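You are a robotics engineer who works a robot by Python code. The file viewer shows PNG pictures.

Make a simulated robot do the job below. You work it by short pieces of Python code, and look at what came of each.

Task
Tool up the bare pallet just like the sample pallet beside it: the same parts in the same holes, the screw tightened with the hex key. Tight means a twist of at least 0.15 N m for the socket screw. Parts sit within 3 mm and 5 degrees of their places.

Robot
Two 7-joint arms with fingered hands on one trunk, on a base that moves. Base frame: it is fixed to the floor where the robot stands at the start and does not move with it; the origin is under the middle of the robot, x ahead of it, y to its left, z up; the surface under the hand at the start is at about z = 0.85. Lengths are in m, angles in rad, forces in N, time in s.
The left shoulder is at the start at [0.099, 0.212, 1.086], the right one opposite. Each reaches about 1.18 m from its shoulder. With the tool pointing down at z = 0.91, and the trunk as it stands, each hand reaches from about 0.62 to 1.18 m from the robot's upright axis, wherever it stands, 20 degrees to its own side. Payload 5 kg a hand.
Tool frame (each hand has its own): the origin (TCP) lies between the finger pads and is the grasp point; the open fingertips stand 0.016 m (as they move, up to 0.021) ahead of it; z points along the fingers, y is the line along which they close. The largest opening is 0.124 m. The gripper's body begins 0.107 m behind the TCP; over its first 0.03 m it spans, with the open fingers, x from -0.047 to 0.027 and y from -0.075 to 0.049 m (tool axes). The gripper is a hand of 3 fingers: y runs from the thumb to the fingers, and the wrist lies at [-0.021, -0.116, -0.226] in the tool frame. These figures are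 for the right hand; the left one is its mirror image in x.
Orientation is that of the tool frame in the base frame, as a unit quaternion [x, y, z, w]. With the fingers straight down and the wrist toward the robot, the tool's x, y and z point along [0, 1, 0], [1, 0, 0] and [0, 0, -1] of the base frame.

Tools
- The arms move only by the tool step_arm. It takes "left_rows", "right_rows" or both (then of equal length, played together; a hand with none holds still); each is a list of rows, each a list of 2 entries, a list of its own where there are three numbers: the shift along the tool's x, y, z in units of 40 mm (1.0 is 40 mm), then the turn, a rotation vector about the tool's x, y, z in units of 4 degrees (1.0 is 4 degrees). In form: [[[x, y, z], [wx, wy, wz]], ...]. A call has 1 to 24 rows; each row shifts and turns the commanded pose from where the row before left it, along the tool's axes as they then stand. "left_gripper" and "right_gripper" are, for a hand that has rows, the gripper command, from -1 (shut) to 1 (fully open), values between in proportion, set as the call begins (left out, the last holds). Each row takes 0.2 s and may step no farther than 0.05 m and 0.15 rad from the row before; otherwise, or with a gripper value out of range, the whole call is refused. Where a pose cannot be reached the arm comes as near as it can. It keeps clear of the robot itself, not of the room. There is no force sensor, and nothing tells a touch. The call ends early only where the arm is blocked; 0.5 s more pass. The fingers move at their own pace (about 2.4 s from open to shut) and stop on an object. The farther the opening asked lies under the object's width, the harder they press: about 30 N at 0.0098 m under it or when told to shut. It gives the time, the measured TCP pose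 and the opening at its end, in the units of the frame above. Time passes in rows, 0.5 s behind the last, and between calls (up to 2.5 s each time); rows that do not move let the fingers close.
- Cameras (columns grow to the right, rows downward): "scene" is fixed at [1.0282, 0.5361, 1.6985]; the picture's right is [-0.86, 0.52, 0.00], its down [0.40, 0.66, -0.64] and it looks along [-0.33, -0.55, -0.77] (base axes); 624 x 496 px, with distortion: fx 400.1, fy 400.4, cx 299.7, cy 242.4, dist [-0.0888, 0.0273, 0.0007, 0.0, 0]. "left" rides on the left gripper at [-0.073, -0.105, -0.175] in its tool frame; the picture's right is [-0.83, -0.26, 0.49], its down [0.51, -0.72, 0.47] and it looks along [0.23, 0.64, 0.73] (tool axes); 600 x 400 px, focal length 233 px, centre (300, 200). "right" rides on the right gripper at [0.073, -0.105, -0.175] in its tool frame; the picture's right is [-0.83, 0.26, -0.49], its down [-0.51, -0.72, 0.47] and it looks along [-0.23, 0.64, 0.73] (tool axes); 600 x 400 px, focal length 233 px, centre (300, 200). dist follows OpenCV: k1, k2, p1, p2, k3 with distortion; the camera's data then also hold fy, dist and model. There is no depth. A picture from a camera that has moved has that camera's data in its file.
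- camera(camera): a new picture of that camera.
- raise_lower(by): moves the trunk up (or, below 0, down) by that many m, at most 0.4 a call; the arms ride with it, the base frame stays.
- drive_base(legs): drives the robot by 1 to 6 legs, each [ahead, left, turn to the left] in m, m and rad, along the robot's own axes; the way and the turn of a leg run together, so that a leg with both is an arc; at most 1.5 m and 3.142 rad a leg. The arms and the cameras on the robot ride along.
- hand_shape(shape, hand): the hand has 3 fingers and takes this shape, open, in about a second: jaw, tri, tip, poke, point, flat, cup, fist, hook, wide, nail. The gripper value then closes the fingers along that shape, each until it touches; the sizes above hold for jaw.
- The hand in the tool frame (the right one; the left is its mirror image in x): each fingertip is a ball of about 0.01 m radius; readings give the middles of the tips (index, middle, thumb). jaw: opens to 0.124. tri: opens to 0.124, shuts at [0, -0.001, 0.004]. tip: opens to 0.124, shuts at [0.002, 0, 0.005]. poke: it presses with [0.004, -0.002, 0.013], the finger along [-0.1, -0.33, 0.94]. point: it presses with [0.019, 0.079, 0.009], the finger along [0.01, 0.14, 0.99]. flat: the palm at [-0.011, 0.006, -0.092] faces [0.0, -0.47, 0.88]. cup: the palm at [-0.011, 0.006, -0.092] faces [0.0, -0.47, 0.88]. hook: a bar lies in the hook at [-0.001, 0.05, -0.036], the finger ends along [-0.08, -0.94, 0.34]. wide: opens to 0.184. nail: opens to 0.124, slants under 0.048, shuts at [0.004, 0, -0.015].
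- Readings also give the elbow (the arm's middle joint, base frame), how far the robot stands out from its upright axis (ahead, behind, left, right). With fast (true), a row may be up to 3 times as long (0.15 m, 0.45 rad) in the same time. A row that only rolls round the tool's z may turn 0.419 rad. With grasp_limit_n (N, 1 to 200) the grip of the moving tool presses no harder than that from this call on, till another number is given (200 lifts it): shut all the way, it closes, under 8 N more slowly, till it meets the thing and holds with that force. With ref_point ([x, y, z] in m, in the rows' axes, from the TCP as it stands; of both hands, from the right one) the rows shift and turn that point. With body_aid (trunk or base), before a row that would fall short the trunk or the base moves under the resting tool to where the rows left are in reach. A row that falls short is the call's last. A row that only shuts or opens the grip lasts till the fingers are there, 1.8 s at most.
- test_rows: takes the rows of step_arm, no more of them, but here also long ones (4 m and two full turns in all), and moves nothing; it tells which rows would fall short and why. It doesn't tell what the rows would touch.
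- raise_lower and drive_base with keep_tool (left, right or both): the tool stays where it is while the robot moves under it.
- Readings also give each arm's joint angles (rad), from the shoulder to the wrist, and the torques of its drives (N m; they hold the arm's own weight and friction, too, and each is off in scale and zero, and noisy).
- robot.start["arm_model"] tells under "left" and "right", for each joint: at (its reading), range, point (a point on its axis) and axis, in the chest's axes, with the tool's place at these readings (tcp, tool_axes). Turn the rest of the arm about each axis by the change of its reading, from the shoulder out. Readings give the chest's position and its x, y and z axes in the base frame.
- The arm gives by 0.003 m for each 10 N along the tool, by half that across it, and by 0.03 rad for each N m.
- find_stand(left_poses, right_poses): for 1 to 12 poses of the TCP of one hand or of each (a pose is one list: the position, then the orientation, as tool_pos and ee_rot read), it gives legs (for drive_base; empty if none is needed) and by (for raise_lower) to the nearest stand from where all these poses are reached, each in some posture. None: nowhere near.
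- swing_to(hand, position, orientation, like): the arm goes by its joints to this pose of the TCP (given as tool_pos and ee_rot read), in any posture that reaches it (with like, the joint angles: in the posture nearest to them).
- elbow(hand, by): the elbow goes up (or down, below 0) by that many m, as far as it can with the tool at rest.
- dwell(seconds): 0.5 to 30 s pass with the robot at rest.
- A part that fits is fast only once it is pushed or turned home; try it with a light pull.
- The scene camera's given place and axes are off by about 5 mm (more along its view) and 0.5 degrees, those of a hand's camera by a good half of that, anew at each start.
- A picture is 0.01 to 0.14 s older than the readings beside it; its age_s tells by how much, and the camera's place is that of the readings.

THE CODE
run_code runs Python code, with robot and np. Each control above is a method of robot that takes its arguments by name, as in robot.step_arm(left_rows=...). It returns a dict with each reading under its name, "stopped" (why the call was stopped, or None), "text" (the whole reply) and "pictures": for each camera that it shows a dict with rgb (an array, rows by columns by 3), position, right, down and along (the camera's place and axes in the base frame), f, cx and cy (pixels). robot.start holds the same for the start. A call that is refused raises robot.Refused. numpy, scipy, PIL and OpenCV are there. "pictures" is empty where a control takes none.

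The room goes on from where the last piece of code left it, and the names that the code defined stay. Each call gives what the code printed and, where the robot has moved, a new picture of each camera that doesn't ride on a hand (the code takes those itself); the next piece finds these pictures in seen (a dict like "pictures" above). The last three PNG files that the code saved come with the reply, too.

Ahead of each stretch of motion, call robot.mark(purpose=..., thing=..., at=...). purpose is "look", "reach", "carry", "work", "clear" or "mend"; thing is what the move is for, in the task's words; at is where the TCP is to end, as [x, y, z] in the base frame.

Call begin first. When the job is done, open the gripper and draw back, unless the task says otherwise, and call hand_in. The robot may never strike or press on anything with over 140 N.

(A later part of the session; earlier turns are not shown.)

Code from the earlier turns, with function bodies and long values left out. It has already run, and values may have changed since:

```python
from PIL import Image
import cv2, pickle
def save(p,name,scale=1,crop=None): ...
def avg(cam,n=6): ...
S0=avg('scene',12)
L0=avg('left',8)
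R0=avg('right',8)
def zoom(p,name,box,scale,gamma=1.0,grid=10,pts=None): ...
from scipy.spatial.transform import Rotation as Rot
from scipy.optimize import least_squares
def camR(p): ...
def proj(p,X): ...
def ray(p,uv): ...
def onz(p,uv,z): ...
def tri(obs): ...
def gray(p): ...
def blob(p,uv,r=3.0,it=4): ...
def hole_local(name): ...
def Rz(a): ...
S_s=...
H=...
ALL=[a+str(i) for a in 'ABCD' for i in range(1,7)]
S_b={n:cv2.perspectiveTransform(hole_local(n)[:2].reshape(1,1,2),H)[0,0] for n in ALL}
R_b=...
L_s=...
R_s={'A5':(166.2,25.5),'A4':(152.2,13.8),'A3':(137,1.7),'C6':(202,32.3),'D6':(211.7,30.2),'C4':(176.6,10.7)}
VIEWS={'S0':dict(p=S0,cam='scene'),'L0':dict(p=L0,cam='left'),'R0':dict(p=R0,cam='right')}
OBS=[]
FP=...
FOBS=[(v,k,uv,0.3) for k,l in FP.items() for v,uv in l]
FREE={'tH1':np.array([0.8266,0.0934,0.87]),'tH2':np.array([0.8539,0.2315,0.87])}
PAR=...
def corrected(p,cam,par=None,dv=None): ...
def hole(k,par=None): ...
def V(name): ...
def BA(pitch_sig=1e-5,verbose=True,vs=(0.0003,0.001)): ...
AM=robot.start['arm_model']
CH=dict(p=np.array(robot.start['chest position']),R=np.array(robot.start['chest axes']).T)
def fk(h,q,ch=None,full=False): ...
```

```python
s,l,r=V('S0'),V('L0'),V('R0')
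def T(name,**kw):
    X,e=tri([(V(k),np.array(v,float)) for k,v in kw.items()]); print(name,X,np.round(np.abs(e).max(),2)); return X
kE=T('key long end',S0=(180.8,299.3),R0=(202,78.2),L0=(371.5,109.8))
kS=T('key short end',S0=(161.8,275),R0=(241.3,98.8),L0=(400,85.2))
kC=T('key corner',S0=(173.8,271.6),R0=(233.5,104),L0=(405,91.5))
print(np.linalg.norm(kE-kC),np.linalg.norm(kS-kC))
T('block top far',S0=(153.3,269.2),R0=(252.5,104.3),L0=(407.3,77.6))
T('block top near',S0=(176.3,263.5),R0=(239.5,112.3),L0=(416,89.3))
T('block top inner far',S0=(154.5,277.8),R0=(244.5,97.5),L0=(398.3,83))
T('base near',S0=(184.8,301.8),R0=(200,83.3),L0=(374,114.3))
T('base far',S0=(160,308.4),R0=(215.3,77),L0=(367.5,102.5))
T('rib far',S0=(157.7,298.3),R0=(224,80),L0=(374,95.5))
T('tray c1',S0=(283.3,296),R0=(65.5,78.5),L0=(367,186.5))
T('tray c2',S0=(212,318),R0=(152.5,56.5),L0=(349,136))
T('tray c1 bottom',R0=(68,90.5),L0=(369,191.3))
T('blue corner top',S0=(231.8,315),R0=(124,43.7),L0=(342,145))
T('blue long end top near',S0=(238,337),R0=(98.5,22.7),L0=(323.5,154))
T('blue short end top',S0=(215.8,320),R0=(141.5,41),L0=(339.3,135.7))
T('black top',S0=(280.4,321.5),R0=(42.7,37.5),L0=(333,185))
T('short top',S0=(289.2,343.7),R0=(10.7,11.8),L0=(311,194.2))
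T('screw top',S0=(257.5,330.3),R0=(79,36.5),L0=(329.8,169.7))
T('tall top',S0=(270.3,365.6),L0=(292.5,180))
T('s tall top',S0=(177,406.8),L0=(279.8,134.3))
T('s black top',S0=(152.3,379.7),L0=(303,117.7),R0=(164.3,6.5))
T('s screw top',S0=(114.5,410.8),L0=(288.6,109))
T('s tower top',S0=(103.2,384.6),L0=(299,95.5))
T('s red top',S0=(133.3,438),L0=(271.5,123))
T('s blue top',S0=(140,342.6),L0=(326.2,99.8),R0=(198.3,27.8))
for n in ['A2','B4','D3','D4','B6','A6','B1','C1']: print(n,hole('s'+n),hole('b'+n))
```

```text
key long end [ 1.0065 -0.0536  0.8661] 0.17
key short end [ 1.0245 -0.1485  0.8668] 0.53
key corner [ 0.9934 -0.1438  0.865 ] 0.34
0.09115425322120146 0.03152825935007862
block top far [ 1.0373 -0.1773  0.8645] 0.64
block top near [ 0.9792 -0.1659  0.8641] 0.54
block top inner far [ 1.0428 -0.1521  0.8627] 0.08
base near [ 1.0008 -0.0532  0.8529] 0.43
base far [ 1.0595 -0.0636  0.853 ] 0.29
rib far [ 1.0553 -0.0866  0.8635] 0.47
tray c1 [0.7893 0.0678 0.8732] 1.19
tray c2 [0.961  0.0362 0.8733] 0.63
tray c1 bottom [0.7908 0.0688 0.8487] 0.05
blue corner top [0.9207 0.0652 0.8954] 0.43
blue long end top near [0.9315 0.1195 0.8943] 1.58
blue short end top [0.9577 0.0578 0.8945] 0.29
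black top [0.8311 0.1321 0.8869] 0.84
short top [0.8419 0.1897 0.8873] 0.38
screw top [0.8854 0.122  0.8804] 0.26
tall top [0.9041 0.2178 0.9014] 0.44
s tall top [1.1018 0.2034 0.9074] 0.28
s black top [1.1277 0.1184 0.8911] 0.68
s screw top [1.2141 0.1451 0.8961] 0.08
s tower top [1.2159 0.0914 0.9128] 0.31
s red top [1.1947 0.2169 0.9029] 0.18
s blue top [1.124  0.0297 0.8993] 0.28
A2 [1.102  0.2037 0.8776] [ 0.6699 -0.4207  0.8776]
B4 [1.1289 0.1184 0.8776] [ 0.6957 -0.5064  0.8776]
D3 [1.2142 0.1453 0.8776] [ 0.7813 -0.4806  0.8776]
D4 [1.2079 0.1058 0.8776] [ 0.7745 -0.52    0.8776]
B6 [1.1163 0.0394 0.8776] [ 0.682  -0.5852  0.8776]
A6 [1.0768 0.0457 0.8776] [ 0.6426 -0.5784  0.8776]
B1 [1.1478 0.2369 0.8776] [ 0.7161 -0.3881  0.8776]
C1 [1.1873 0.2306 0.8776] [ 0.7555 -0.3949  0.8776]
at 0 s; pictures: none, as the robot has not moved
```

```python
def rect(p,c,yaw,half,z,res=0.0002,gamma=0.75,tick=0.01):
    # top view: image right = local -y, image up = local +x
    n=int(2*half/res); k=(np.arange(n)+0.5)*res-half
    Y,X=np.meshgrid(-k,-k)
    P=np.stack([X.ravel(),Y.ravel(),0*X.ravel()],1)@Rz(yaw).T+np.array([c[0],c[1],z])
    uv=proj(p,P).astype(np.float32)
    a=(255*(np.clip(np.asarray(p['rgb'],float),0,255)/255)**gamma).astype(np.float32)
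    im=cv2.remap(a,uv[:,0].reshape(n,n),uv[:,1].reshape(n,n),cv2.INTER_CUBIC)
    im=np.ascontiguousarray(np.clip(im,0,255).astype(np.uint8))
    if tick:
        m=int(half/tick-1e-6)
        for i in range(-m,m+1):
            for j in range(-m,m+1):
                cc=(int((half-j*tick)/res),int((half-i*tick)/res))
                if i==0 and j==0: cv2.drawMarker(im,cc,(255,255,0),cv2.MARKER_CROSS,11,1)
                else: cv2.circle(im,cc,1,(255,255,0),-1)
    return im
def tile(ims,name,ncol=None):
    ncol=ncol or len(ims); rows=[]
    h=max(i.shape[0] for i in ims); w=max(i.shape[1] for i in ims)
    ims=[np.pad(i,((0,h-i.shape[0]+3),(0,w-i.shape[1]+3),(0,0))) for i in ims]
    while len(ims)%ncol: ims.append(np.zeros_like(ims[0]))
    Image.fromarray(np.vstack([np.hstack(ims[i:i+ncol]) for i in range(0,len(ims),ncol)])).save(name)
ys=PAR['s'][3]; zs=PAR['s'][2]
yt=np.arctan2(0.0362-0.0678,0.961-0.7893); zt=0.873; print(yt)
tile([rect(s,(hole('sB1')+hole('sC1'))/2,ys,0.05,zs+0.025),rect(s,(hole('sA6')+hole('sB6'))/2,ys,0.05,zs+0.022),rect(s,(hole('sD3')+hole('sD4'))/2,ys,0.05,zs+0.035),
      rect(s,hole('sD3'),ys,0.05,zs+0.011),rect(s,hole('sA2'),ys,0.05,zs+0.030),rect(s,hole('sB4'),ys,0.05,zs+0.014)],'a.png',3)
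cV=onz(s,[257,414],zt+0.025)[0]; cL=onz(s,[230,327],zt+0.022)[0]; cC=onz(s,[313.3,402],zt+0.035)[0]; cH=onz(s,[305.3,386.5],zt+0.011)[0]
print(cV,cL,cC,cH)
tile([rect(s,cV,yt,0.05,zt+0.025),rect(s,cL,yt,0.05,zt+0.022),rect(s,cC,yt,0.05,zt+0.035),
      rect(s,cH,yt,0.05,zt+0.011),rect(s,[0.9041,0.2178],yt,0.05,zt+0.030),rect(s,[0.8311,0.1321],yt,0.05,zt+0.014)],'b.png',3)
```

```text
-0.18200524604893675
[0.9723 0.2914 0.898 ] [0.9373 0.0912 0.895 ] [0.8682 0.3299 0.908 ] [0.8607 0.2883 0.884 ]
at 0 s; pictures: a.png, b.png
```

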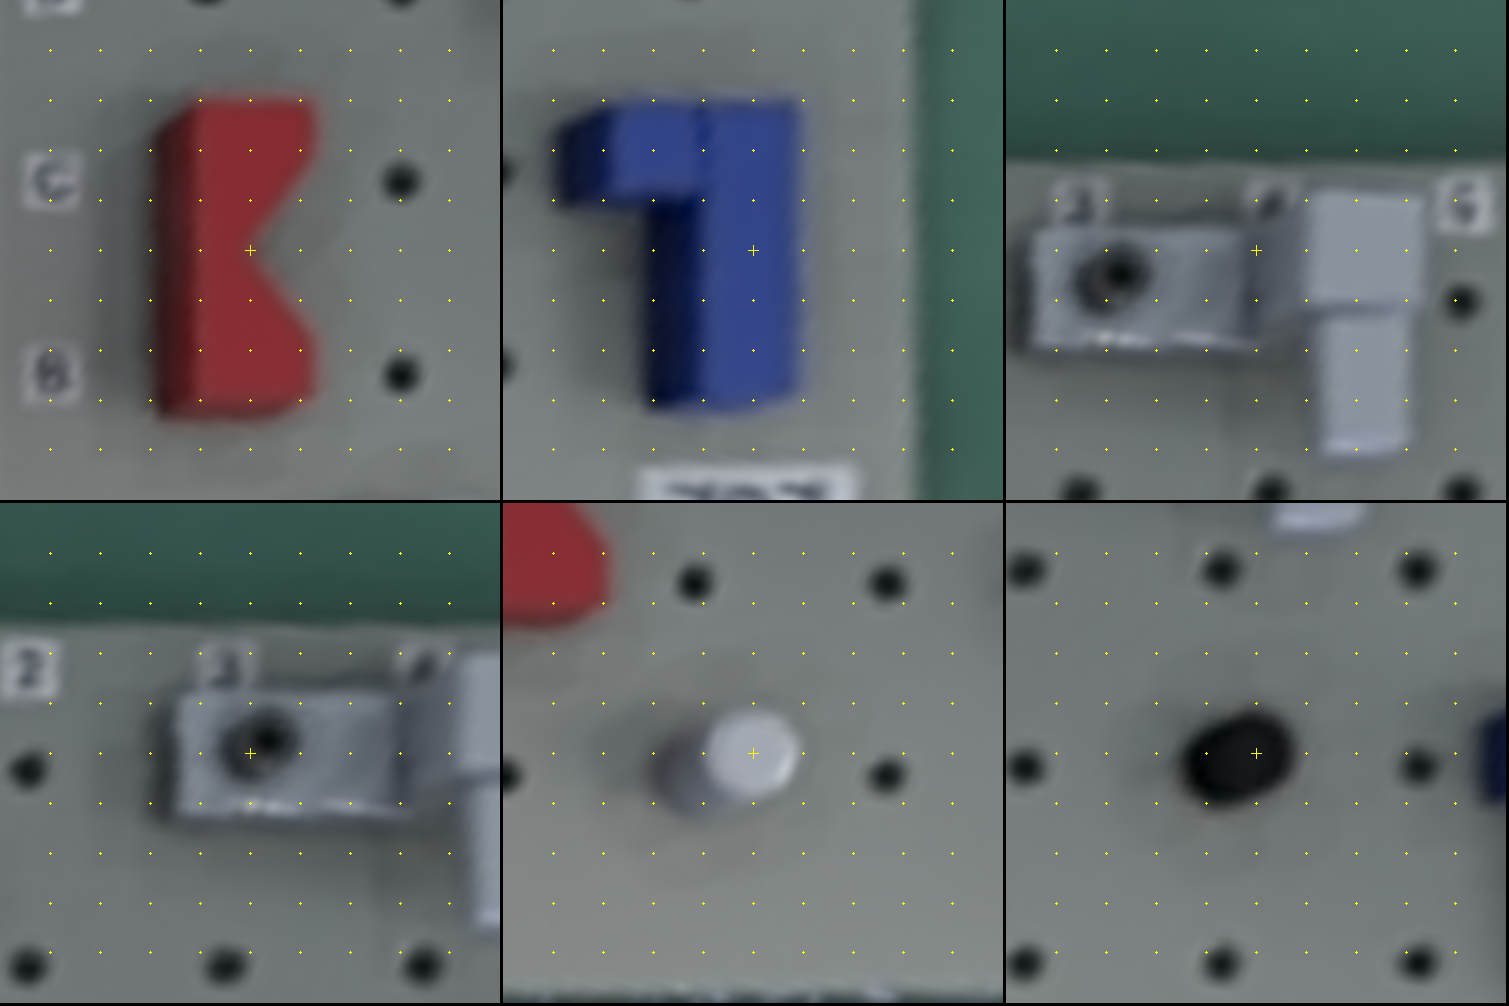

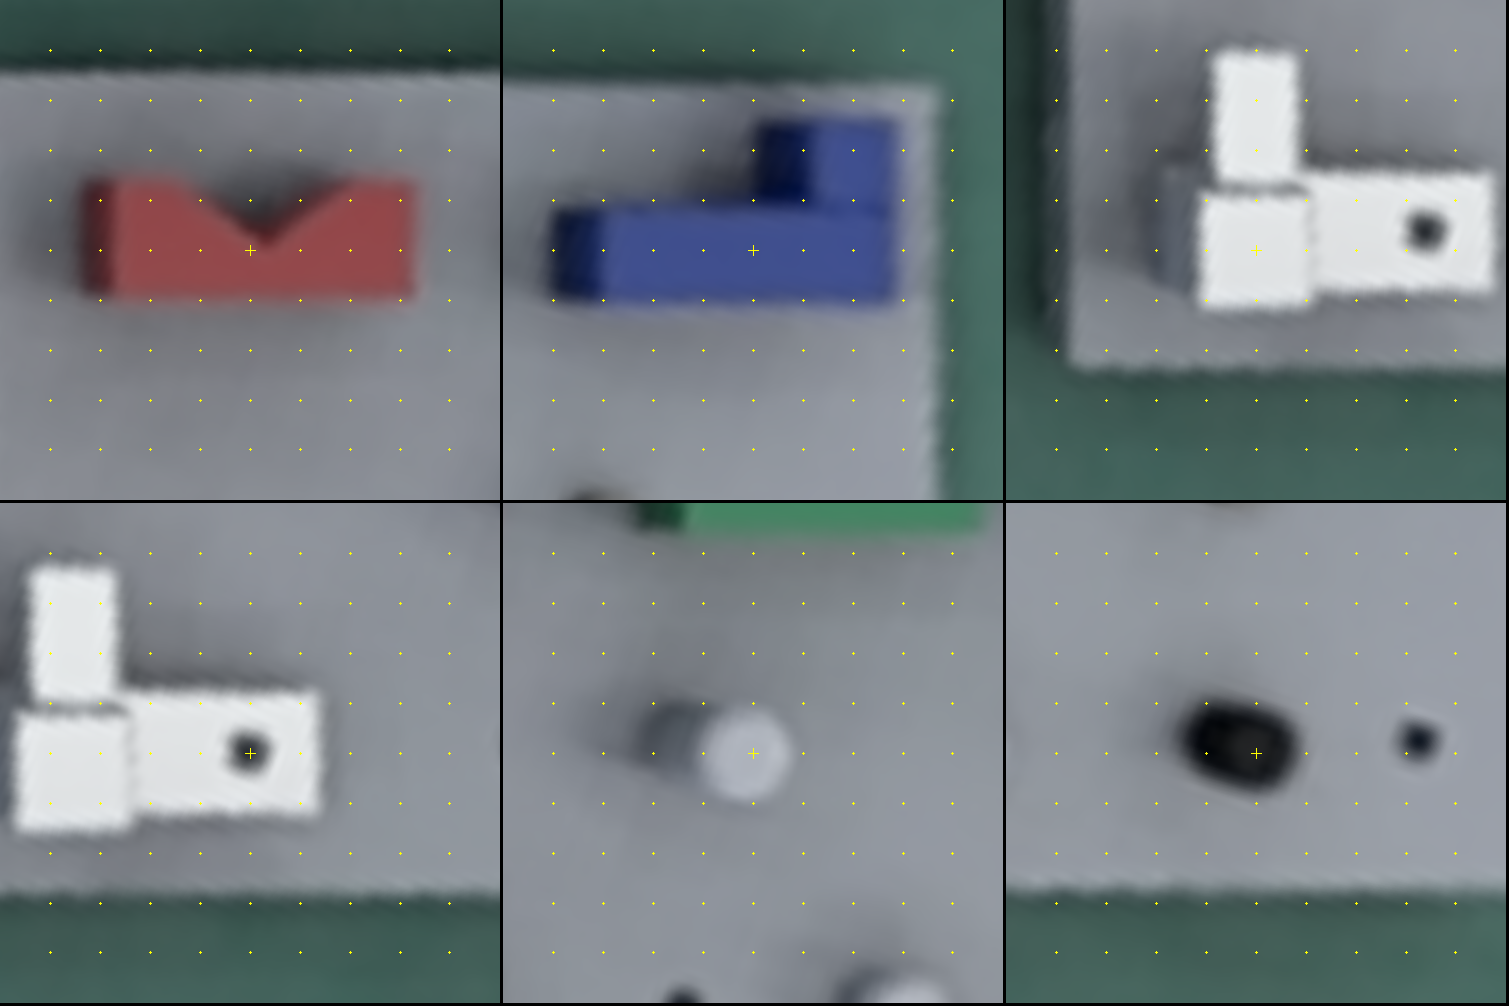

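```python
D=np.pi/180
def Rx(a): return Rot.from_rotvec([a,0,0]).as_matrix()
def Ry(a): return Rot.from_rotvec([0,a,0]).as_matrix()
R_DOWN=np.array([[0,1,0],[1,0,0],[0,0,-1.]]).T
def RT(psi,tilt=0.):
    # psi: heading of tool y; tilt>0: fingers point forward (wrist back and lower)
    return Rz(psi)@Ry(-tilt)@R_DOWN
def pose7(p,R): return list(map(float,p))+list(map(float,Rot.from_matrix(R).as_quat()))
yb=PAR['b'][3]
P={'clamp_pick':([0.868,0.33,0.90],RT(yt+90*D)),'clamp_put':([0.7745,-0.52,0.905],RT(yb-90*D)),
'V_pick':([0.972,0.29,0.89],RT(yt)),'V_up':([0.972,0.29,0.96],RT(yt)),'V_put':([0.736,-0.39,0.895],RT(yb-90*D)),
'L_pick':([0.937,0.09,0.89],RT(yt)),'L_put':([0.66,-0.58,0.895],RT(yb+90*D)),
'key':([1.0,-0.1,0.87],RT(-8*D,22*D)),'pin':([0.904,0.218,0.89],RT(20*D)),'pin_put':([0.67,-0.42,0.895],RT(-10*D))}
r=robot.find_stand(right_poses=[pose7(*v) for v in P.values()]); print(r['text'])
def ik(h,p,R,q0,ch=None,w=0.002,n=60):
    lo,hi=np.array(AM[h]['range']).T; q=np.array(q0,float)
    for i in range(n):
        P_,R_,pts,ax=fk(h,q,ch,True)
        e=np.r_[p-P_,0.3*Rot.from_matrix(R@R_.T).as_rotvec()]
        J=np.vstack([np.cross(ax,P_-pts).T,0.3*ax.T])
        Ji=J.T@np.linalg.inv(J@J.T+1e-4*np.eye(6))
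        u=(q-(lo+hi)/2)/((hi-lo)/2)
        g=-0.1*u**5
        dq=Ji@e+(np.eye(7)-Ji@J)@g*(i<n-10)
        q=np.clip(q+dq*min(1,0.3/(np.abs(dq).max()+1e-9)),lo,hi)
    return q,np.linalg.norm(e)
def interp(a,b,t):
    return np.array(a[0])*(1-t)+np.array(b[0])*t, Rot.from_rotvec(t*Rot.from_matrix(b[1]@a[1].T).as_rotvec()).as_matrix()@a[1]
def ikpath(h,poses,q0,ch=None,n=14):
    q=np.array(q0); out=[]
    for p,R in poses:
        q,e=ik(h,p,R,q,ch,n=n); out.append((q,e))
    return out
st=robot.start
CMD={h:(np.array(st[h+'_tool_pos']),R_DOWN.copy()) for h in ['left','right']}
def torows(start,poses):
    p,R=start; rows=[]
    for p2,R2 in poses:
        d=R.T@(np.array(p2)-p); w=Rot.from_matrix(R.T@R2).as_rotvec()
        rows.append([[float(x) for x in d/0.04],[float(x) for x in w/(4*D)]]); p,R=np.array(p2),R2
    return rows
for k,v in P.items():
    o=ikpath('right',[interp(CMD['right'],v,t) for t in np.linspace(0,1,15)],st['right_joint angles'],n=25)
    print(k,o[-1][0].round(2),round(max(e for q,e in o),4), robot.test_rows(right_rows=torows(CMD['right'],[v]))['text'][:330])
print([robot.camera(camera='right').get('right_joint torques') for i in range(4)])
```

```text
legs: [[0.075, 0.075, 0.0], [0.0, 0.0, 0.262]]
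by: 0.0
clamp_pick [ 2.14 -0.19 -1.23  0.69 -1.55  1.19 -3.  ] 0.2203 right hand would fall short: row 1 (row 1: joint 7 at its end (1 is at the shoulder); short by 0.176 m and 0.332 rad; another posture of the arm reaches the last pose; with body_aid the robot looks for a place from which the rows are in reach)
right fingertips at the last pose, as now bent (base frame): [[0.872, 0.402, 0.895], [
clamp_put [ 2.45  1.01 -1.83  1.57 -1.95  1.93 -0.94] 0.0 every row is in reach
right fingertips at the last pose, as now bent (base frame): [[0.772, -0.591, 0.9], [0.747, -0.587, 0.899], [0.787, -0.448, 0.902]]
V_pick [ 2.28 -0.34 -1.71  0.52 -1.97  1.25 -2.  ] 0.0 every row is in reach
right fingertips at the last pose, as now bent (base frame): [[1.044, 0.287, 0.885], [1.04, 0.262, 0.884], [0.902, 0.304, 0.887]]
V_up [ 2.36 -0.37 -1.67  0.46 -1.93  1.3  -2.08] 0.0 right hand would fall short: row 1 (row 1: the arm would meet the other arm; short by 0.018 m and 0.0 rad; the last pose is in reach with the trunk moved by 0.05 m; with body_aid the robot looks for a place from which the rows are in reach)
right fingertips at the last pose, as now bent (base frame): [[1.044, 0.287, 0.955], [1.0
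V_put [ 2.53  0.9  -1.94  1.77 -1.76  1.96 -0.63] 0.0 every row is in reach
right fingertips at the last pose, as now bent (base frame): [[0.733, -0.461, 0.89], [0.708, -0.457, 0.889], [0.749, -0.318, 0.892]]
L_pick [ 2.32  0.21 -1.69  1.28 -2.06  1.32 -1.8 ] 0.0 every row is in reach
right fingertips at the last pose, as now bent (base frame): [[1.009, 0.087, 0.885], [1.005, 0.062, 0.884], [0.867, 0.104, 0.887]]
L_put [ 1.44  0.96 -0.12  1.3  -1.55  2.   -3.  ] 0.4162 right hand would fall short: row 1 (row 1: joint 7 at its end (1 is at the shoulder); short by 0.205 m and 0.942 rad; another posture of the arm reaches the last pose; with body_aid the robot looks for a place from which the rows are in reach)
right fingertips at the last pose, as now bent (base frame): [[0.664, -0.508, 0.89], [
key [ 2.23  0.55 -1.72  1.51 -2.57  1.1  -1.71] 0.0 every row is in reach
right fingertips at the last pose, as now bent (base frame): [[1.068, -0.1, 0.892], [1.066, -0.125, 0.891], [0.935, -0.09, 0.84]]
pin [ 2.28  0.1  -1.64  1.22 -1.96  1.1  -2.25] 0.0 every row is in reach
right fingertips at the last pose, as now bent (base frame): [[0.968, 0.252, 0.885], [0.978, 0.228, 0.884], [0.837, 0.194, 0.887]]
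pin_put [ 1.88  1.43 -1.14  2.15 -2.06  1.28 -2.21] 0.0 every row is in reach
right fingertips at the last pose, as now bent (base frame): [[0.742, -0.423, 0.89], [0.739, -0.447, 0.889], [0.6, -0.407, 0.892]]
[None, None, None, None]
at 0 s; pictures: scene
```

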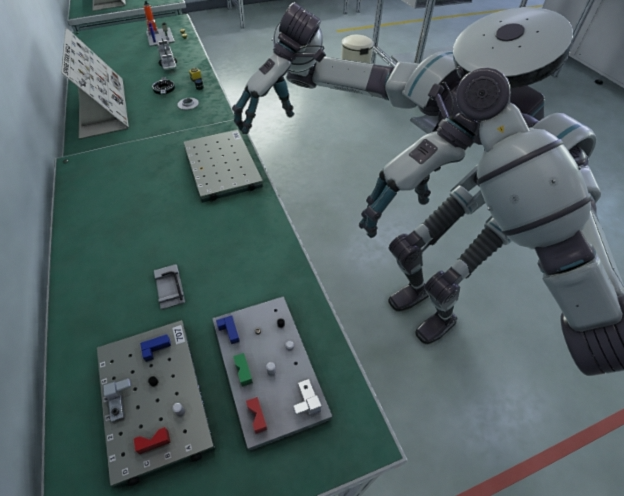

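```python
def chest_at(x,y,h): return dict(p=np.array([x,y,0])+Rz(h)@CH['p'],R=Rz(h)@CH['R'])
ch=chest_at(0.03,0.02,20*D)
qf=np.array([2.1,0.6,-1.3,1.4,1.3,-1.5,0.5])
for k,v in P.items():
    q0,e=ik('right',np.array([0.85,-0.1,0.95]),RT(0),qf,ch,n=100)
    o=ikpath('right',[interp((np.array([0.85,-0.1,0.95]),RT(0)),v,t) for t in np.linspace(0,1,10)],q0,ch,n=25)
    print(k,o[-1][0].round(2),round(max(e for q,e in o),4))
# key strokes: tool tilted 65 deg, short leg down
sc=hole('bD3')
for th in [65]:
    q=q0
    for psi in list(range(0,-181,-30)):
        R=RT(psi*D,-th*D); 
        p=sc+[0,0,0.045]+R[:,0]*0.045
    for sgn in [1,-1]:
        q=q0
        for psi in range(0,sgn*211,sgn*30):
            R=RT(psi*D,th*D); p=sc+[0,0,0.045]+R[:,0]*0.045
            q,e=ik('right',p,R,q,ch,n=60); print(th,psi,q.round(2),round(e,4), (R.T@[0,0,-1]).round(2))
```

```text
clamp_pick [ 2.01  0.46 -1.16  1.35  1.46 -1.21 -0.22] 0.0
clamp_put [ 1.77  1.62 -1.06  1.79  1.07 -2.01  2.12] 0.0078
V_pick [ 2.18  0.36 -1.47  1.24  0.89 -1.54  1.4 ] 0.0
V_up [ 2.28  0.35 -1.47  1.22  0.96 -1.59  1.36] 0.0
V_put [ 2.22  1.52 -1.51  2.01  1.21 -2.01  2.44] 0.0657
L_pick [ 2.14  0.78 -1.42  1.68  0.9  -1.57  1.39] 0.0
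L_put [ 2.02  1.94 -1.4   1.5   2.28 -1.52 -1.5 ] 0.0
key [ 1.81  1.11 -1.18  1.84  0.44 -1.28  1.29] 0.0
pin [ 2.07  0.65 -1.33  1.64  0.95 -1.37  0.98] 0.0
pin_put [ 1.75  2.12 -1.22  2.28  1.22 -0.94  0.92] 0.0
65 0 [ 2.08  2.06 -1.93  2.19 -1.07 -0.8   2.46] 0.0 [ 0.   -0.91  0.42]
65 30 [ 0.76  2.1  -1.22  1.91 -1.61 -1.36  3.  ] 0.1165 [ 0.   -0.91  0.42]
65 60 [-0.08  2.23 -0.95  1.5  -1.68 -2.01  3.  ] 0.2053 [ 0.   -0.91  0.42]
65 90 [-0.44  2.12 -0.6   0.84 -2.03 -2.01  3.  ] 0.3314 [ 0.   -0.91  0.42]
65 120 [-0.97  2.11 -0.17  0.07 -2.49 -2.01  3.  ] 0.405 [ 0.   -0.91  0.42]
65 150 [-0.87  2.31 -0.83  0.07 -2.83 -2.01  2.63] 0.4079 [ 0.   -0.91  0.42]
65 180 [-1.15  2.5  -1.8   0.23 -2.86 -2.01  1.53] 0.2136 [ 0.   -0.91  0.42]
65 210 [-1.15  2.57 -1.59  1.44 -2.86 -1.76  1.64] 0.5117 [ 0.   -0.91  0.42]
65 0 [ 2.08  2.06 -1.93  2.19 -1.07 -0.8   2.46] 0.0 [ 0.   -0.91  0.42]
65 -30 [ 1.8   1.8  -1.69  2.27 -0.53 -1.51  2.04] 0.0 [ 0.   -0.91  0.42]
65 -60 [ 1.6   1.51 -1.36  2.1  -0.31 -2.01  1.82] 0.0192 [ 0.   -0.91  0.42]
65 -90 [ 0.92  0.6   0.11  1.77 -1.32 -1.78  0.97] 0.0 [ 0.   -0.91  0.42]
65 -120 [ 1.31  0.23  0.55  1.35 -2.06 -1.67  1.07] 0.0 [ 0.   -0.91  0.42]
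65 -150 [ 1.64  0.3   0.89  0.86 -2.5  -2.01  1.27] 0.0096 [ 0.   -0.91  0.42]
65 -180 [ 1.81  0.52  1.01  0.44 -2.55 -2.01  1.37] 0.2623 [ 0.   -0.91  0.42]
65 -210 [ 1.68  0.61  0.94  0.44 -2.71 -2.    0.96] 0.3867 [ 0.   -0.91  0.42]
at 0 s; pictures: none, as the robot has not moved
```

```python
lo,hi=np.array(AM['right']['range']).T
def segdist(a,b,c,d):
    t=np.linspace(0,1,12)[:,None]; A=a+(b-a)*t; B=c+(d-c)*t
    return np.linalg.norm(A[:,None]-B[None],axis=2).min()
def clear(q,ch):
    P_,R_,pts,ax=fk('right',q,ch,True); Pl,Rl,pl,al=fk('left',st['left_joint angles'],ch,True)
    segR=[(pts[3],pts[5]),(pts[5],P_),(pts[1],pts[3])]; segL=[(pl[5],Pl+Rl[:,1]*0.07),(pl[5],Pl-Rl[:,1]*0.07),(pl[3],pl[5])]
    return min(segdist(*a,*b) for a in segR for b in segL)
keys=['clamp_pick','clamp_put','V_up','V_put','L_put','key','pin_put']
for b in [(0,0,0),(0,0,10),(0,0.05,10),(0,0.1,0),(0,0.1,10),(0,0.15,0),(0.05,0.15,0),(0,0.2,-10),(0.05,0.2,-10),(-0.03,0.05,15)]:
    ch=chest_at(b[0],b[1],b[2]*D); q0,e=ik('right',np.array([0.85,-0.1,0.95]),RT(0),qf,ch,n=60); out=[]
    for k in keys:
        q,e=ikpath('right',[interp((np.array([0.85,-0.1,0.95]),RT(0)),P[k],t) for t in np.linspace(0,1,5)],q0,ch,n=22)[-1]
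        m=np.minimum(q-lo,hi-q); out.append('%s j%d %.2f e%.3f c%.2f'%(k[:7],m.argmin()+1,m.min(),e,clear(q,ch)))
    print(b,' | '.join(out))
```

```text
(0, 0, 0) clamp_p j2 0.24 e0.000 c0.13 | clamp_p j6 0.00 e0.000 c0.56 | V_up j2 0.03 e0.000 c0.05 | V_put j6 0.00 e0.002 c0.44 | L_put j6 0.44 e0.000 c0.56 | key j6 0.80 e0.000 c0.32 | pin_put j4 0.36 e0.000 c0.56
(0, 0, 10) clamp_p j2 0.53 e0.000 c0.24 | clamp_p j6 0.00 e0.013 c0.56 | V_up j2 0.38 e0.000 c0.19 | V_put j6 0.00 e0.017 c0.56 | L_put j6 0.50 e0.000 c0.56 | key j6 0.76 e0.000 c0.43 | pin_put j4 0.30 e0.000 c0.56
(0, 0.05, 10) clamp_p j2 0.63 e0.000 c0.27 | clamp_p j6 0.00 e0.005 c0.56 | V_up j6 0.50 e0.000 c0.22 | V_put j6 0.00 e0.025 c0.56 | L_put j6 0.43 e0.000 c0.56 | key j6 0.81 e0.000 c0.47 | pin_put j4 0.37 e0.000 c0.56
(0, 0.1, 0) clamp_p j2 0.46 e0.000 c0.20 | clamp_p j6 0.05 e0.000 c0.56 | V_up j2 0.33 e0.000 c0.14 | V_put j6 0.00 e0.005 c0.54 | L_put j6 0.28 e0.000 c0.56 | key j6 0.88 e0.000 c0.40 | pin_put j4 0.49 e0.000 c0.56
(0, 0.1, 10) clamp_p j2 0.73 e0.000 c0.30 | clamp_p j6 0.03 e0.000 c0.56 | V_up j6 0.48 e0.000 c0.25 | V_put j6 0.00 e0.027 c0.56 | L_put j6 0.35 e0.000 c0.56 | key j4 0.85 e0.000 c0.52 | pin_put j4 0.45 e0.000 c0.56
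(0, 0.15, 0) clamp_p j2 0.56 e0.000 c0.23 | clamp_p j6 0.09 e0.000 c0.56 | V_up j2 0.44 e0.000 c0.18 | V_put j6 0.00 e0.004 c0.56 | L_put j6 0.19 e0.000 c0.56 | key j6 0.93 e0.000 c0.45 | pin_put j4 0.57 e0.000 c0.56
(0.05, 0.15, 0) clamp_p j2 0.63 e0.000 c0.19 | clamp_p j6 0.06 e0.000 c0.56 | V_up j6 0.47 e0.000 c0.15 | V_put j6 0.00 e0.011 c0.56 | L_put j6 0.25 e0.000 c0.56 | key j4 0.81 e0.000 c0.43 | pin_put j4 0.47 e0.000 c0.56
(0, 0.2, -10) clamp_p j2 0.38 e0.000 c0.16 | clamp_p j6 0.17 e0.000 c0.56 | V_up j2 0.27 e0.000 c0.10 | V_put j6 0.04 e0.000 c0.52 | L_put j6 0.09 e0.000 c0.56 | key j2 0.95 e0.000 c0.38 | pin_put j4 0.72 e0.000 c0.56
(0.05, 0.2, -10) clamp_p j2 0.47 e0.000 c0.14 | clamp_p j6 0.13 e0.000 c0.56 | V_up j2 0.36 e0.000 c0.09 | V_put j6 0.02 e0.000 c0.52 | L_put j6 0.13 e0.000 c0.56 | key j4 0.94 e0.000 c0.37 | pin_put j4 0.61 e0.000 c0.56
(-0.03, 0.05, 15) clamp_p j2 0.72 e0.000 c0.35 | clamp_p j6 0.00 e0.001 c0.56 | V_up j6 0.50 e0.000 c0.29 | V_put j6 0.00 e0.034 c0.56 | L_put j6 0.42 e0.000 c0.56 | key j6 0.85 e0.000 c0.54 | pin_put j4 0.42 e0.000 c0.56
at 0 s; pictures: none, as the robot has not moved
```

```python
def chest_at2(x,y,h,dz,pitch=36.15*D,dx=0):
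    return dict(p=np.array([x,y,0])+Rz(h)@(CH['p']+[dx,0,dz]),R=Rz(h)@Ry(pitch))
for b in [(0.05,0.12,0,0.1),(0.05,0.12,0,0.2),(0.08,0.12,0,0.2),(0.05,0.05,8,0.1),(0.05,0.05,8,0.2),(0.1,0.05,8,0.2),(0.1,0.15,-5,0.2)]:
  for pitch,dx in [(36.15*D,0),(36.15*D*(1-b[3]/0.35),-0.3*b[3])]:
    ch=chest_at2(b[0],b[1],b[2]*D,b[3],pitch,dx); q0,e=ik('right',np.array([0.85,-0.1,0.95]),RT(0),qf,ch,n=60); out=[]
    for k in keys:
        q,e=ikpath('right',[interp((np.array([0.85,-0.1,0.95]),RT(0)),P[k],t) for t in np.linspace(0,1,5)],q0,ch,n=22)[-1]
        m=np.minimum(q-lo,hi-q); out.append('%s j%d %.2f e%.3f c%.2f'%(k[:7],m.argmin()+1,m.min(),e,clear(q,ch)))
    print(b,' | '.join(out))
```

```text
(0.05, 0.12, 0, 0.1) clamp_p j2 0.59 e0.000 c0.21 | clamp_p j6 0.14 e0.000 c0.56 | V_up j2 0.47 e0.000 c0.14 | V_put j6 0.02 e0.000 c0.56 | L_put j6 0.46 e0.000 c0.56 | key j4 0.86 e0.000 c0.44 | pin_put j4 0.42 e0.000 c0.56
(0.05, 0.12, 0, 0.1) clamp_p j2 0.55 e0.000 c0.30 | clamp_p j6 0.17 e0.000 c0.56 | V_up j2 0.43 e0.000 c0.23 | V_put j6 0.05 e0.000 c0.56 | L_put j6 0.43 e0.000 c0.56 | key j4 0.95 e0.000 c0.51 | pin_put j4 0.48 e0.000 c0.56
(0.05, 0.12, 0, 0.2) clamp_p j2 0.57 e0.000 c0.28 | clamp_p j6 0.24 e0.000 c0.56 | V_up j2 0.45 e0.000 c0.20 | V_put j6 0.10 e0.000 c0.56 | L_put j6 0.58 e0.000 c0.56 | key j4 0.95 e0.000 c0.49 | pin_put j4 0.48 e0.000 c0.56
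(0.05, 0.12, 0, 0.2) clamp_p j2 0.48 e0.000 c0.47 | clamp_p j6 0.28 e0.000 c0.56 | V_up j2 0.37 e0.000 c0.39 | V_put j6 0.14 e0.000 c0.56 | L_put j6 0.50 e0.000 c0.56 | key j2 1.04 e0.000 c0.56 | pin_put j4 0.60 e0.000 c0.56
(0.08, 0.12, 0, 0.2) clamp_p j2 0.61 e0.000 c0.26 | clamp_p j6 0.24 e0.000 c0.56 | V_up j2 0.49 e0.000 c0.19 | V_put j6 0.09 e0.000 c0.56 | L_put j5 0.61 e0.000 c0.56 | key j4 0.86 e0.000 c0.49 | pin_put j4 0.42 e0.000 c0.56
(0.08, 0.12, 0, 0.2) clamp_p j2 0.54 e0.000 c0.47 | clamp_p j6 0.27 e0.000 c0.56 | V_up j2 0.42 e0.000 c0.39 | V_put j6 0.13 e0.000 c0.56 | L_put j6 0.55 e0.000 c0.56 | key j4 1.04 e0.000 c0.56 | pin_put j4 0.54 e0.000 c0.56
(0.05, 0.05, 8, 0.1) clamp_p j2 0.65 e0.000 c0.24 | clamp_p j6 0.09 e0.000 c0.56 | V_up j6 0.49 e0.000 c0.18 | V_put j6 0.00 e0.006 c0.56 | L_put j5 0.56 e0.000 c0.56 | key j4 0.78 e0.000 c0.46 | pin_put j4 0.28 e0.000 c0.56
(0.05, 0.05, 8, 0.1) clamp_p j2 0.62 e0.000 c0.33 | clamp_p j6 0.11 e0.000 c0.56 | V_up j2 0.48 e0.000 c0.25 | V_put j6 0.00 e0.000 c0.56 | L_put j5 0.59 e0.000 c0.56 | key j4 0.86 e0.000 c0.52 | pin_put j4 0.33 e0.000 c0.56
(0.05, 0.05, 8, 0.2) clamp_p j2 0.64 e0.000 c0.30 | clamp_p j6 0.22 e0.000 c0.56 | V_up j2 0.51 e0.000 c0.23 | V_put j6 0.07 e0.000 c0.56 | L_put j5 0.49 e0.000 c0.56 | key j4 0.87 e0.000 c0.52 | pin_put j4 0.34 e0.000 c0.56
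(0.05, 0.05, 8, 0.2) clamp_p j2 0.54 e0.000 c0.49 | clamp_p j6 0.23 e0.000 c0.56 | V_up j2 0.41 e0.000 c0.41 | V_put j6 0.10 e0.000 c0.56 | L_put j5 0.55 e0.000 c0.56 | key j6 1.01 e0.000 c0.56 | pin_put j4 0.45 e0.000 c0.56
(0.1, 0.05, 8, 0.2) clamp_p j2 0.70 e0.000 c0.27 | clamp_p j6 0.23 e0.000 c0.56 | V_up j6 0.47 e0.000 c0.20 | V_put j6 0.07 e0.000 c0.56 | L_put j5 0.47 e0.000 c0.56 | key j4 0.73 e0.000 c0.50 | pin_put j4 0.25 e0.000 c0.56
(0.1, 0.05, 8, 0.2) clamp_p j2 0.62 e0.000 c0.48 | clamp_p j6 0.23 e0.000 c0.56 | V_up j2 0.49 e0.000 c0.40 | V_put j6 0.09 e0.000 c0.56 | L_put j5 0.50 e0.000 c0.56 | key j4 0.90 e0.000 c0.56 | pin_put j4 0.35 e0.000 c0.56
(0.1, 0.15, -5, 0.2) clamp_p j2 0.57 e0.000 c0.24 | clamp_p j6 0.25 e0.000 c0.56 | V_up j2 0.45 e0.000 c0.17 | V_put j6 0.10 e0.000 c0.56 | L_put j6 0.54 e0.000 c0.56 | key j4 0.86 e0.000 c0.46 | pin_put j4 0.46 e0.000 c0.56
(0.1, 0.15, -5, 0.2) clamp_p j2 0.51 e0.000 c0.45 | clamp_p j6 0.29 e0.000 c0.56 | V_up j2 0.39 e0.000 c0.38 | V_put j6 0.14 e0.000 c0.56 | L_put j6 0.47 e0.000 c0.56 | key j2 1.04 e0.000 c0.56 | pin_put j4 0.58 e0.000 c0.56
at 0 s; pictures: none, as the robot has not moved
```

```python
ch=chest_at2(0.07,0.12,0,0.2,18*D,-0.05)
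q0,e=ik('right',np.array([0.85,-0.1,0.95]),RT(0),qf,ch,n=60)
for th in [-65,-35,0]:
    for sgn in [1,-1]:
        q=q0
        for psi in range(0,sgn*241,sgn*30):
            R=RT(psi*D,th*D); p=sc+[0,0,0.045]+R[:,0]*0.045
            q,e=ik('right',p,R,q,ch,n=60); print(th,psi,q.round(2),round(e,4))
            if e>0.01: break
```

```text
-65 0 [ 1.69  0.66 -1.61  0.51  1.56 -1.84 -0.15] 0.0
-65 30 [ 1.75  0.8  -1.74  0.95  1.48 -1.76 -0.37] 0.0
-65 60 [ 1.76  0.93 -1.75  1.3   1.27 -1.68 -0.64] 0.0
-65 90 [ 1.68  1.09 -1.65  1.58  1.05 -1.57 -1.01] 0.0
-65 120 [ 1.55  1.26 -1.51  1.76  0.92 -1.35 -1.47] 0.0
-65 150 [ 1.43  1.4  -1.42  1.79  0.98 -1.04 -2.04] 0.0
-65 180 [ 1.38  1.45 -1.37  1.67  1.34 -0.81 -2.84] 0.0
-65 210 [ 0.99  1.38 -0.88  1.46  1.71 -0.94 -3.  ] 0.2217
-65 0 [ 1.69  0.66 -1.61  0.51  1.56 -1.84 -0.15] 0.0
-65 -30 [ 1.68  0.51 -1.39  0.03  1.5  -1.88  0.04] 0.0161
-35 0 [ 1.61  1.06 -1.4   1.23  1.46 -1.43  0.16] 0.0
-35 30 [ 1.59  1.1  -1.39  1.32  1.47 -1.43 -0.31] 0.0
-35 60 [ 1.58  1.14 -1.38  1.4   1.49 -1.43 -0.8 ] 0.0
-35 90 [ 1.56  1.19 -1.38  1.45  1.5  -1.44 -1.32] 0.0
-35 120 [ 1.56  1.22 -1.38  1.46  1.51 -1.45 -1.86] 0.0
-35 150 [ 1.56  1.24 -1.39  1.43  1.51 -1.46 -2.43] 0.0
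-35 180 [ 1.59  1.23 -1.42  1.37  1.5  -1.46 -3.  ] 0.0
-35 210 [ 1.69  1.21 -1.56  1.32  1.53 -1.42 -3.  ] 0.1677
-35 0 [ 1.61  1.06 -1.4   1.23  1.46 -1.43  0.16] 0.0
-35 -30 [ 1.61  1.05 -1.38  1.16  1.44 -1.44  0.63] 0.0
-35 -60 [ 1.6   1.06 -1.37  1.13  1.44 -1.45  1.12] 0.0
-35 -90 [ 1.59  1.09 -1.37  1.15  1.44 -1.46  1.62] 0.0
-35 -120 [ 1.57  1.14 -1.35  1.21  1.44 -1.48  2.16] 0.0
-35 -150 [ 1.53  1.19 -1.32  1.29  1.45 -1.49  2.71] 0.0
-35 -180 [ 1.2   1.16 -0.86  1.38  1.31 -1.63  3.  ] 0.0784
0 0 [ 1.38  1.36 -1.28  1.67  1.19 -0.77  0.44] 0.0
0 30 [ 1.28  1.37 -1.15  1.55  1.76 -0.8  -0.5 ] 0.0
0 60 [ 1.17  1.27 -0.94  1.34  1.99 -1.18 -1.18] 0.0
0 90 [ 1.29  1.13 -0.95  1.09  1.97 -1.6  -1.69] 0.0
0 120 [ 1.55  1.   -1.29  0.84  1.94 -1.86 -2.23] 0.0
0 150 [ 1.71  0.87 -1.6   0.67  1.84 -1.99 -2.8 ] 0.0
0 180 [ 1.76  0.82 -1.71  0.71  1.62 -1.99 -3.  ] 0.0803
0 0 [ 1.38  1.36 -1.28  1.67  1.19 -0.77  0.44] 0.0
0 -30 [ 1.35  1.27 -1.21  1.69  0.83 -1.08  1.11] 0.0
0 -60 [ 1.4   1.15 -1.22  1.59  0.73 -1.43  1.54] 0.0
0 -90 [ 1.53  1.03 -1.35  1.4   0.8  -1.69  1.93] 0.0
0 -120 [ 1.68  0.93 -1.55  1.16  1.05 -1.83  2.3 ] 0.0
0 -150 [ 1.78  0.85 -1.74  0.9   1.37 -1.91  2.65] 0.0
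0 -180 [ 1.8   0.81 -1.85  0.7   1.71 -1.95  3.  ] 0.0009
0 -210 [ 2.05  0.74 -2.57  0.71  2.58 -1.74  3.  ] 0.1284
at 0 s; pictures: none, as the robot has not moved
```

```python
def show(r,keys=('time_s','stopped','right_tool_pos','right_ee_rot','right_grip_width','right_joint angles')):
    print({k:r.get(k) for k in keys})
robot.mark(purpose='reach',thing='clamp',at=[0.868,0.33,0.90])
r=robot.raise_lower(by=0.2); print(r['text'])
r=robot.drive_base(legs=[[0.07,0.12,0.0]]); print(r['text']); LAST=r
R1=avg('right',6); L1=avg('left',6)
save(R1,'r.png',2); save(L1,'l.png',2)
```

```text
time_s: 3.0
left_tool_pos: [0.5808, 0.1627, 1.3356]
left_ee_rot: [0.708, 0.706, -0.002, -0.001]
left_grip_width: 0.1238
left_shape: jaw
left_fingertips: [[-0.0089, 0.0708, 0.0044], [0.0159, 0.07, 0.0051], [0.0003, -0.0718, 0.002]]
left_joint angles: [1.948, 0.801, -0.813, 2.176, 1.314, -2.009, 1.145]
left_joint torques: [38.19, 2.26, 12.84, -5.37, -1.09, 0.68, 0.77]
left_elbow: [0.4111, 0.5361, 1.3]
right_tool_pos: [0.6067, -0.3392, 1.2702]
right_ee_rot: [0.707, 0.707, -0.002, -0.002]
right_grip_width: 0.1238
right_shape: jaw
right_fingertips: [[0.0089, 0.0715, 0.0046], [-0.0157, 0.0711, 0.0048], [0.0005, -0.0723, 0.0021]]
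right_joint angles: [1.599, 1.147, -0.581, 2.147, -1.868, 1.778, -2.367]
right_joint torques: [27.28, 9.52, 17.09, -1.06, -0.65, -0.84, -0.01]
right_elbow: [0.2705, -0.6399, 1.2337]
trunk travel left (down, up): [-0.475, 0.088]
robot x, y, heading: [-0.0012, 0.0019, -0.001]
stands out: [0.702, 0.26, 0.63, 0.734]
chest position: [0.0431, -0.0007, 1.2926]
chest axes: [[0.9203, 0.0, -0.3912], [0.0, 1.0, -0.0001], [0.3912, 0.0001, 0.9203]]
time_s: 5.3
left_tool_pos: [0.647, 0.285, 1.3363]
left_ee_rot: [0.708, 0.706, -0.001, 0.0]
left_grip_width: 0.1238
left_shape: jaw
left_fingertips: [[-0.0089, 0.0708, 0.0044], [0.0159, 0.07, 0.0051], [0.0003, -0.0718, 0.002]]
left_joint angles: [1.95, 0.799, -0.813, 2.176, 1.314, -2.009, 1.147]
left_joint torques: [38.58, 2.8, 12.61, -4.98, -1.15, 0.89, 0.78]
left_elbow: [0.4805, 0.6589, 1.3004]
right_tool_pos: [0.6732, -0.2151, 1.273]
right_ee_rot: [0.706, 0.708, 0.0, 0.0]
right_grip_width: 0.1238
right_shape: jaw
right_fingertips: [[0.0089, 0.0715, 0.0046], [-0.0157, 0.0711, 0.0048], [0.0005, -0.0723, 0.0021]]
right_joint angles: [1.597, 1.148, -0.578, 2.15, -1.866, 1.773, -2.365]
right_joint torques: [27.61, 9.76, 16.74, -1.71, -0.85, -0.81, -0.04]
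right_elbow: [0.3391, -0.5182, 1.2357]
trunk travel left (down, up): [-0.475, 0.089]
robot x, y, heading: [0.0728, 0.1206, -0.002]
stands out: [0.701, 0.26, 0.63, 0.734]
chest position: [0.1116, 0.1238, 1.2923]
chest axes: [[0.9204, -0.0001, -0.3909], [-0.0003, 1.0, -0.0009], [0.3909, 0.0009, 0.9204]]
at 5 s; pictures: scene, r.png, l.png
```

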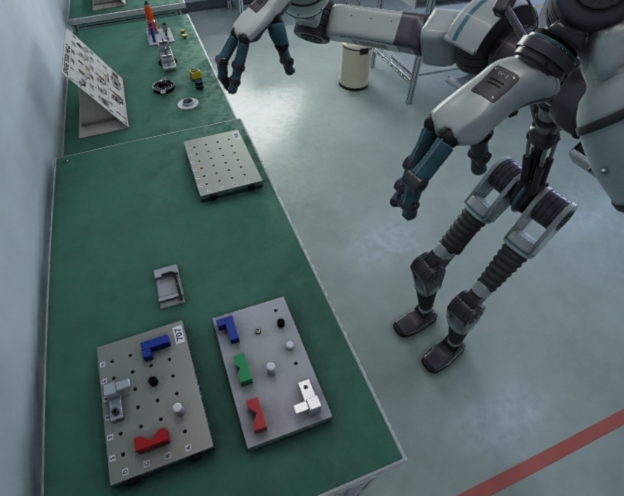

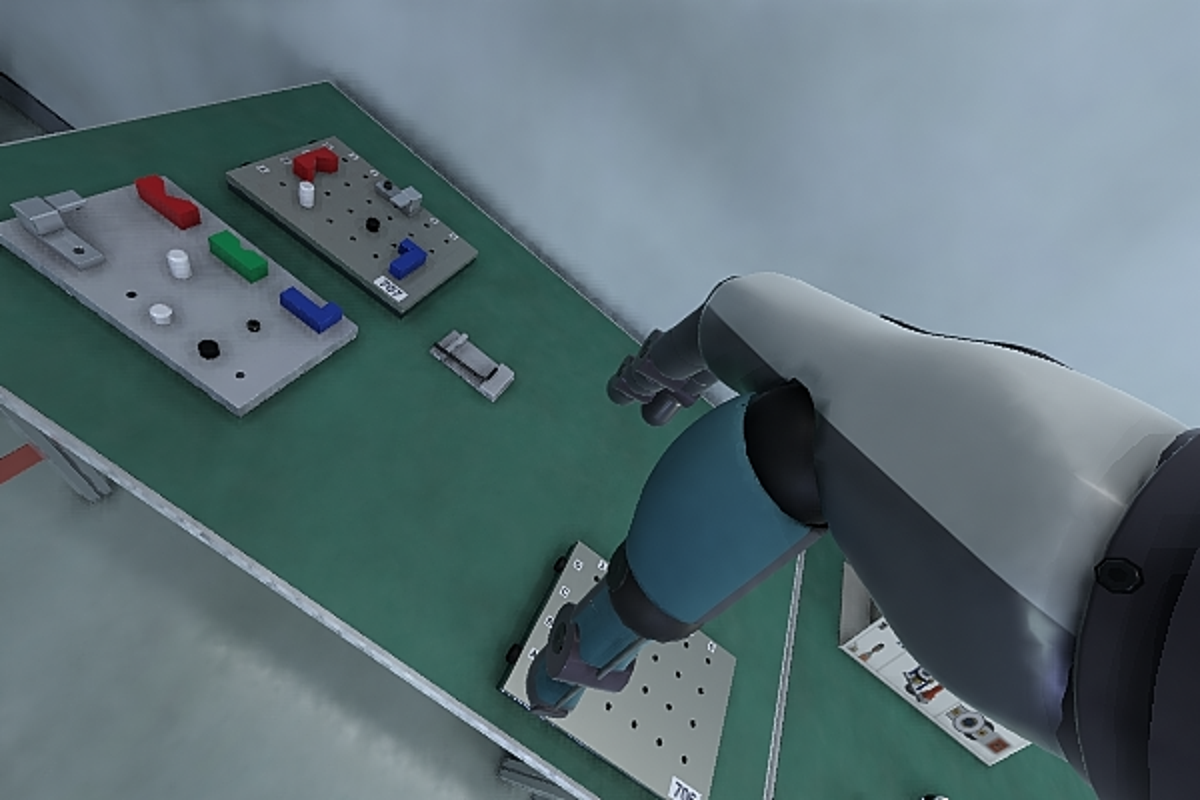

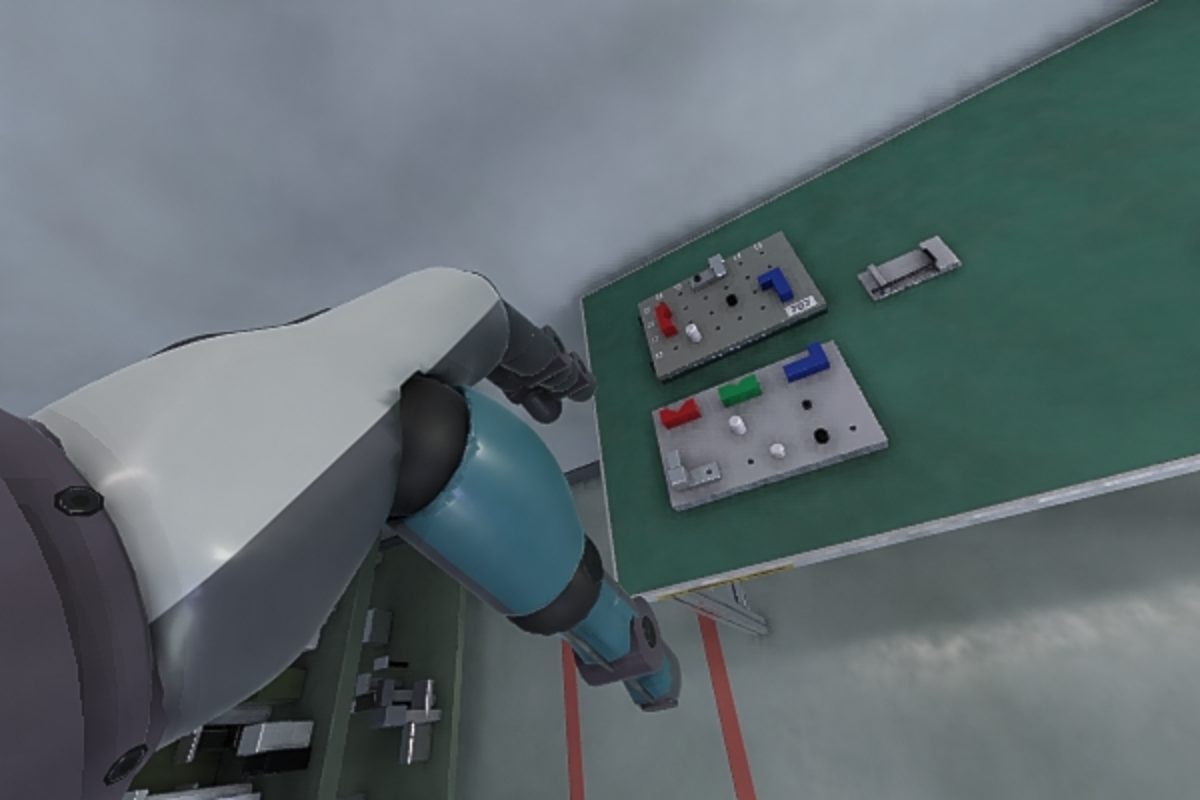

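```python
def patch(p,c,half=0.009,res=0.0003,yaw=0,col=False):
    n=int(round(2*half/res)); k=(np.arange(n)+0.5)*res-half
    X,Y=np.meshgrid(k,k); Pp=np.stack([X.ravel(),Y.ravel(),0*X.ravel()],1)@Rz(yaw).T+c
    uv=proj(p,Pp).astype(np.float32)
    a=np.asarray(p['rgb'],np.float32)
    if not col: a=a.mean(2)
    return cv2.remap(a,uv[:,0].reshape(n,n),uv[:,1].reshape(n,n),cv2.INTER_LINEAR),X,Y
def findhole(p,c,rad=0.0042):
    c=np.array(c,float); c0=c.copy()
    cc=(c-p['position'])@camR(p)
    if cc[2]<0.05: return None
    uv=proj(p,c)[0]; h,w=p['rgb'].shape[:2]
    if not(10<uv[0]<w-10 and 10<uv[1]<h-10): return None
    px=np.linalg.norm(c-p['position'])/p['f']/abs(ray(p,uv)[0][2])
    ro=rad+max(0.0015,1.3*px)
    for it in range(5):
        g,X,Y=patch(p,c,half=ro+0.003); d=np.hypot(X,Y)
        ring=g[(d>ro)&(d<ro+0.0025)]; bg=np.median(ring); lo_=np.percentile(g[d<ro],4)
        if bg-lo_<0.3*bg: return None
        k=np.clip((bg-g)/(bg-lo_)-0.25,0,0.5)*(d<ro+(0.002 if it<2 else 0))
        c[:2]+=[(k*X).sum()/k.sum(),(k*Y).sum()/k.sum()]
    area=(k/0.5).sum()*0.0003**2; r_=np.sqrt(area/np.pi)
    if np.percentile(np.abs(ring-bg),95)>0.22*(bg-lo_) or np.linalg.norm(c-c0)>0.006 or not(0.0028<r_<0.0052): return None
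    return proj(p,c)[0],r_
SKIP={'sB1','sC1','sA2','sB4','sA6','sB6','sD3','sD4'}
def addview(name,p,cam,quiet=False):
    global OBS
    VIEWS[name]=dict(p=p,cam=cam); OBS=[o for o in OBS if o[0]!=name]
    q=V(name); got=[]; rs=[]
    for k in ['b'+n for n in ALL]+['s'+n for n in ALL]+['tH1','tH2']:
        if k in SKIP: continue
        X=PAR['f_'+k] if 'f_'+k in PAR else hole(k)
        f=findhole(q,X)
        if f is not None: OBS.append((name,k,f[0],0.2)); got.append(k); rs.append(f[1])
    if not quiet: print(name,len(got),' '.join(got),'r',np.round(np.median(rs),4) if rs else None)
addview('R1',R1,'right'); addview('L1',L1,'left')
d=BA()
def setch(r):
    global CHN
    CHN=dict(p=np.array(r['chest position']),R=np.array(r['chest axes']).T)
setch(LAST)
s=V('S0'); zt=PAR['f_tH1'][2]
cC=onz(s,[313.3,402],zt+0.035)[0]; cH=onz(s,[305.3,386.5],zt+0.011)[0]; print(cC,cH,np.arctan2(*(cC-cH)[1::-1])/D)
tgt=(cC+[0,0,0.10],RT(80*D))
q,e=ik('right',*tgt,qf,CHN,n=100); print(q,e,clear(q,CHN))
```

```text
R1 24 bA3 bA4 bA5 bA6 bB4 bB5 bB6 bC4 bC5 bC6 bD6 sA1 sA3 sA4 sA5 sB2 sB3 sC2 sC3 sC4 sD5 sD6 tH1 tH2 r 0.0039
L1 9 sA1 sA3 sA4 sA5 sB3 sC2 sC5 tH1 tH2 r 0.0042
scene [ 0.0012  0.0007  0.004   0.0034  0.0004 -0.0066] +- [0.0029 0.0024 0.0025 0.0012 0.0025 0.0028]
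left [ 0.0009 -0.0008 -0.0008 -0.0025  0.0024  0.0008] +- [0.002  0.0019 0.0025 0.0026 0.0025 0.0023]
right [-0.0007 -0.0008 -0.0008 -0.0024  0.0023  0.0031] +- [0.002  0.002  0.0025 0.0016 0.0022 0.0019]
b [ 0.719  -0.4905  0.8765 -0.1711] +- [0.0025 0.002  0.0024 0.0028]
s [ 1.1523  0.1349  0.8765 -0.1576] +- [0.0022 0.0023 0.0024 0.0027]
pitch [0.04] +- [0.]
f_tH1 [0.8242 0.0922 0.872 ] +- [0.0022 0.002  0.0023]
f_tH2 [0.8501 0.2299 0.8718] +- [0.0022 0.002  0.0024]
{'S0': 0.08, 'R0': 0.13, 'L0': 0.11, 'R1': 0.08, 'L1': 0.08}
[0.8685 0.3299 0.907 ] [0.8609 0.2882 0.883 ] 79.6987690632918
[ 1.7114  0.1593 -1.2413  1.202   1.4988 -1.1475 -0.4624] 2.5799040347685667e-16 0.31809755068479256
at 5 s; pictures: none, as the robot has not moved
```

```python
robot.mark(purpose='reach',thing='clamp',at=[0.8685,0.33,0.90])
try:
    r=robot.swing_to(hand='right',position=[float(x) for x in tgt[0]],orientation=pose7(*tgt)[3:],like=[float(x) for x in q]); print(r['text']); LAST=r
    R2=avg('right',6); save(R2,'r.png',2)
except robot.Refused as ex: print('refused',ex)
```

```text
time_s: 11.3
left_tool_pos: [0.647, 0.2836, 1.3382]
left_ee_rot: [0.708, 0.706, -0.001, 0.0]
left_grip_width: 0.1238
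left_shape: jaw
left_fingertips: [[-0.0089, 0.0708, 0.0044], [0.0159, 0.07, 0.0051], [0.0003, -0.0718, 0.002]]
left_joint angles: [1.951, 0.799, -0.812, 2.176, 1.316, -2.009, 1.147]
left_joint torques: [37.7, 3.28, 13.1, -5.62, -1.24, 0.76, 0.69]
left_elbow: [0.4805, 0.6589, 1.3004]
right_tool_pos: [0.8684, 0.3289, 1.0083]
right_ee_rot: [0.087, 0.996, 0.0, 0.001]
right_grip_width: 0.1239
right_shape: jaw
right_fingertips: [[0.0089, 0.0715, 0.0046], [-0.0157, 0.0711, 0.0048], [0.0005, -0.0723, 0.0021]]
right_joint angles: [1.693, 0.148, -1.204, 1.196, 1.468, -1.173, -0.469]
right_joint torques: [49.48, -2.71, 18.64, 6.55, 0.59, 1.13, -0.01]
right_elbow: [0.5933, -0.1268, 1.1676]
trunk travel left (down, up): [-0.475, 0.089]
robot x, y, heading: [0.0729, 0.1206, -0.002]
stands out: [0.862, 0.26, 0.629, 0.342]
chest position: [0.1098, 0.1225, 1.2916]
chest axes: [[0.9205, 0.0001, -0.3907], [0.0, 1.0, 0.0001], [0.3907, 0.0, 0.9205]]
at 11 s; pictures: scene, r.png
```

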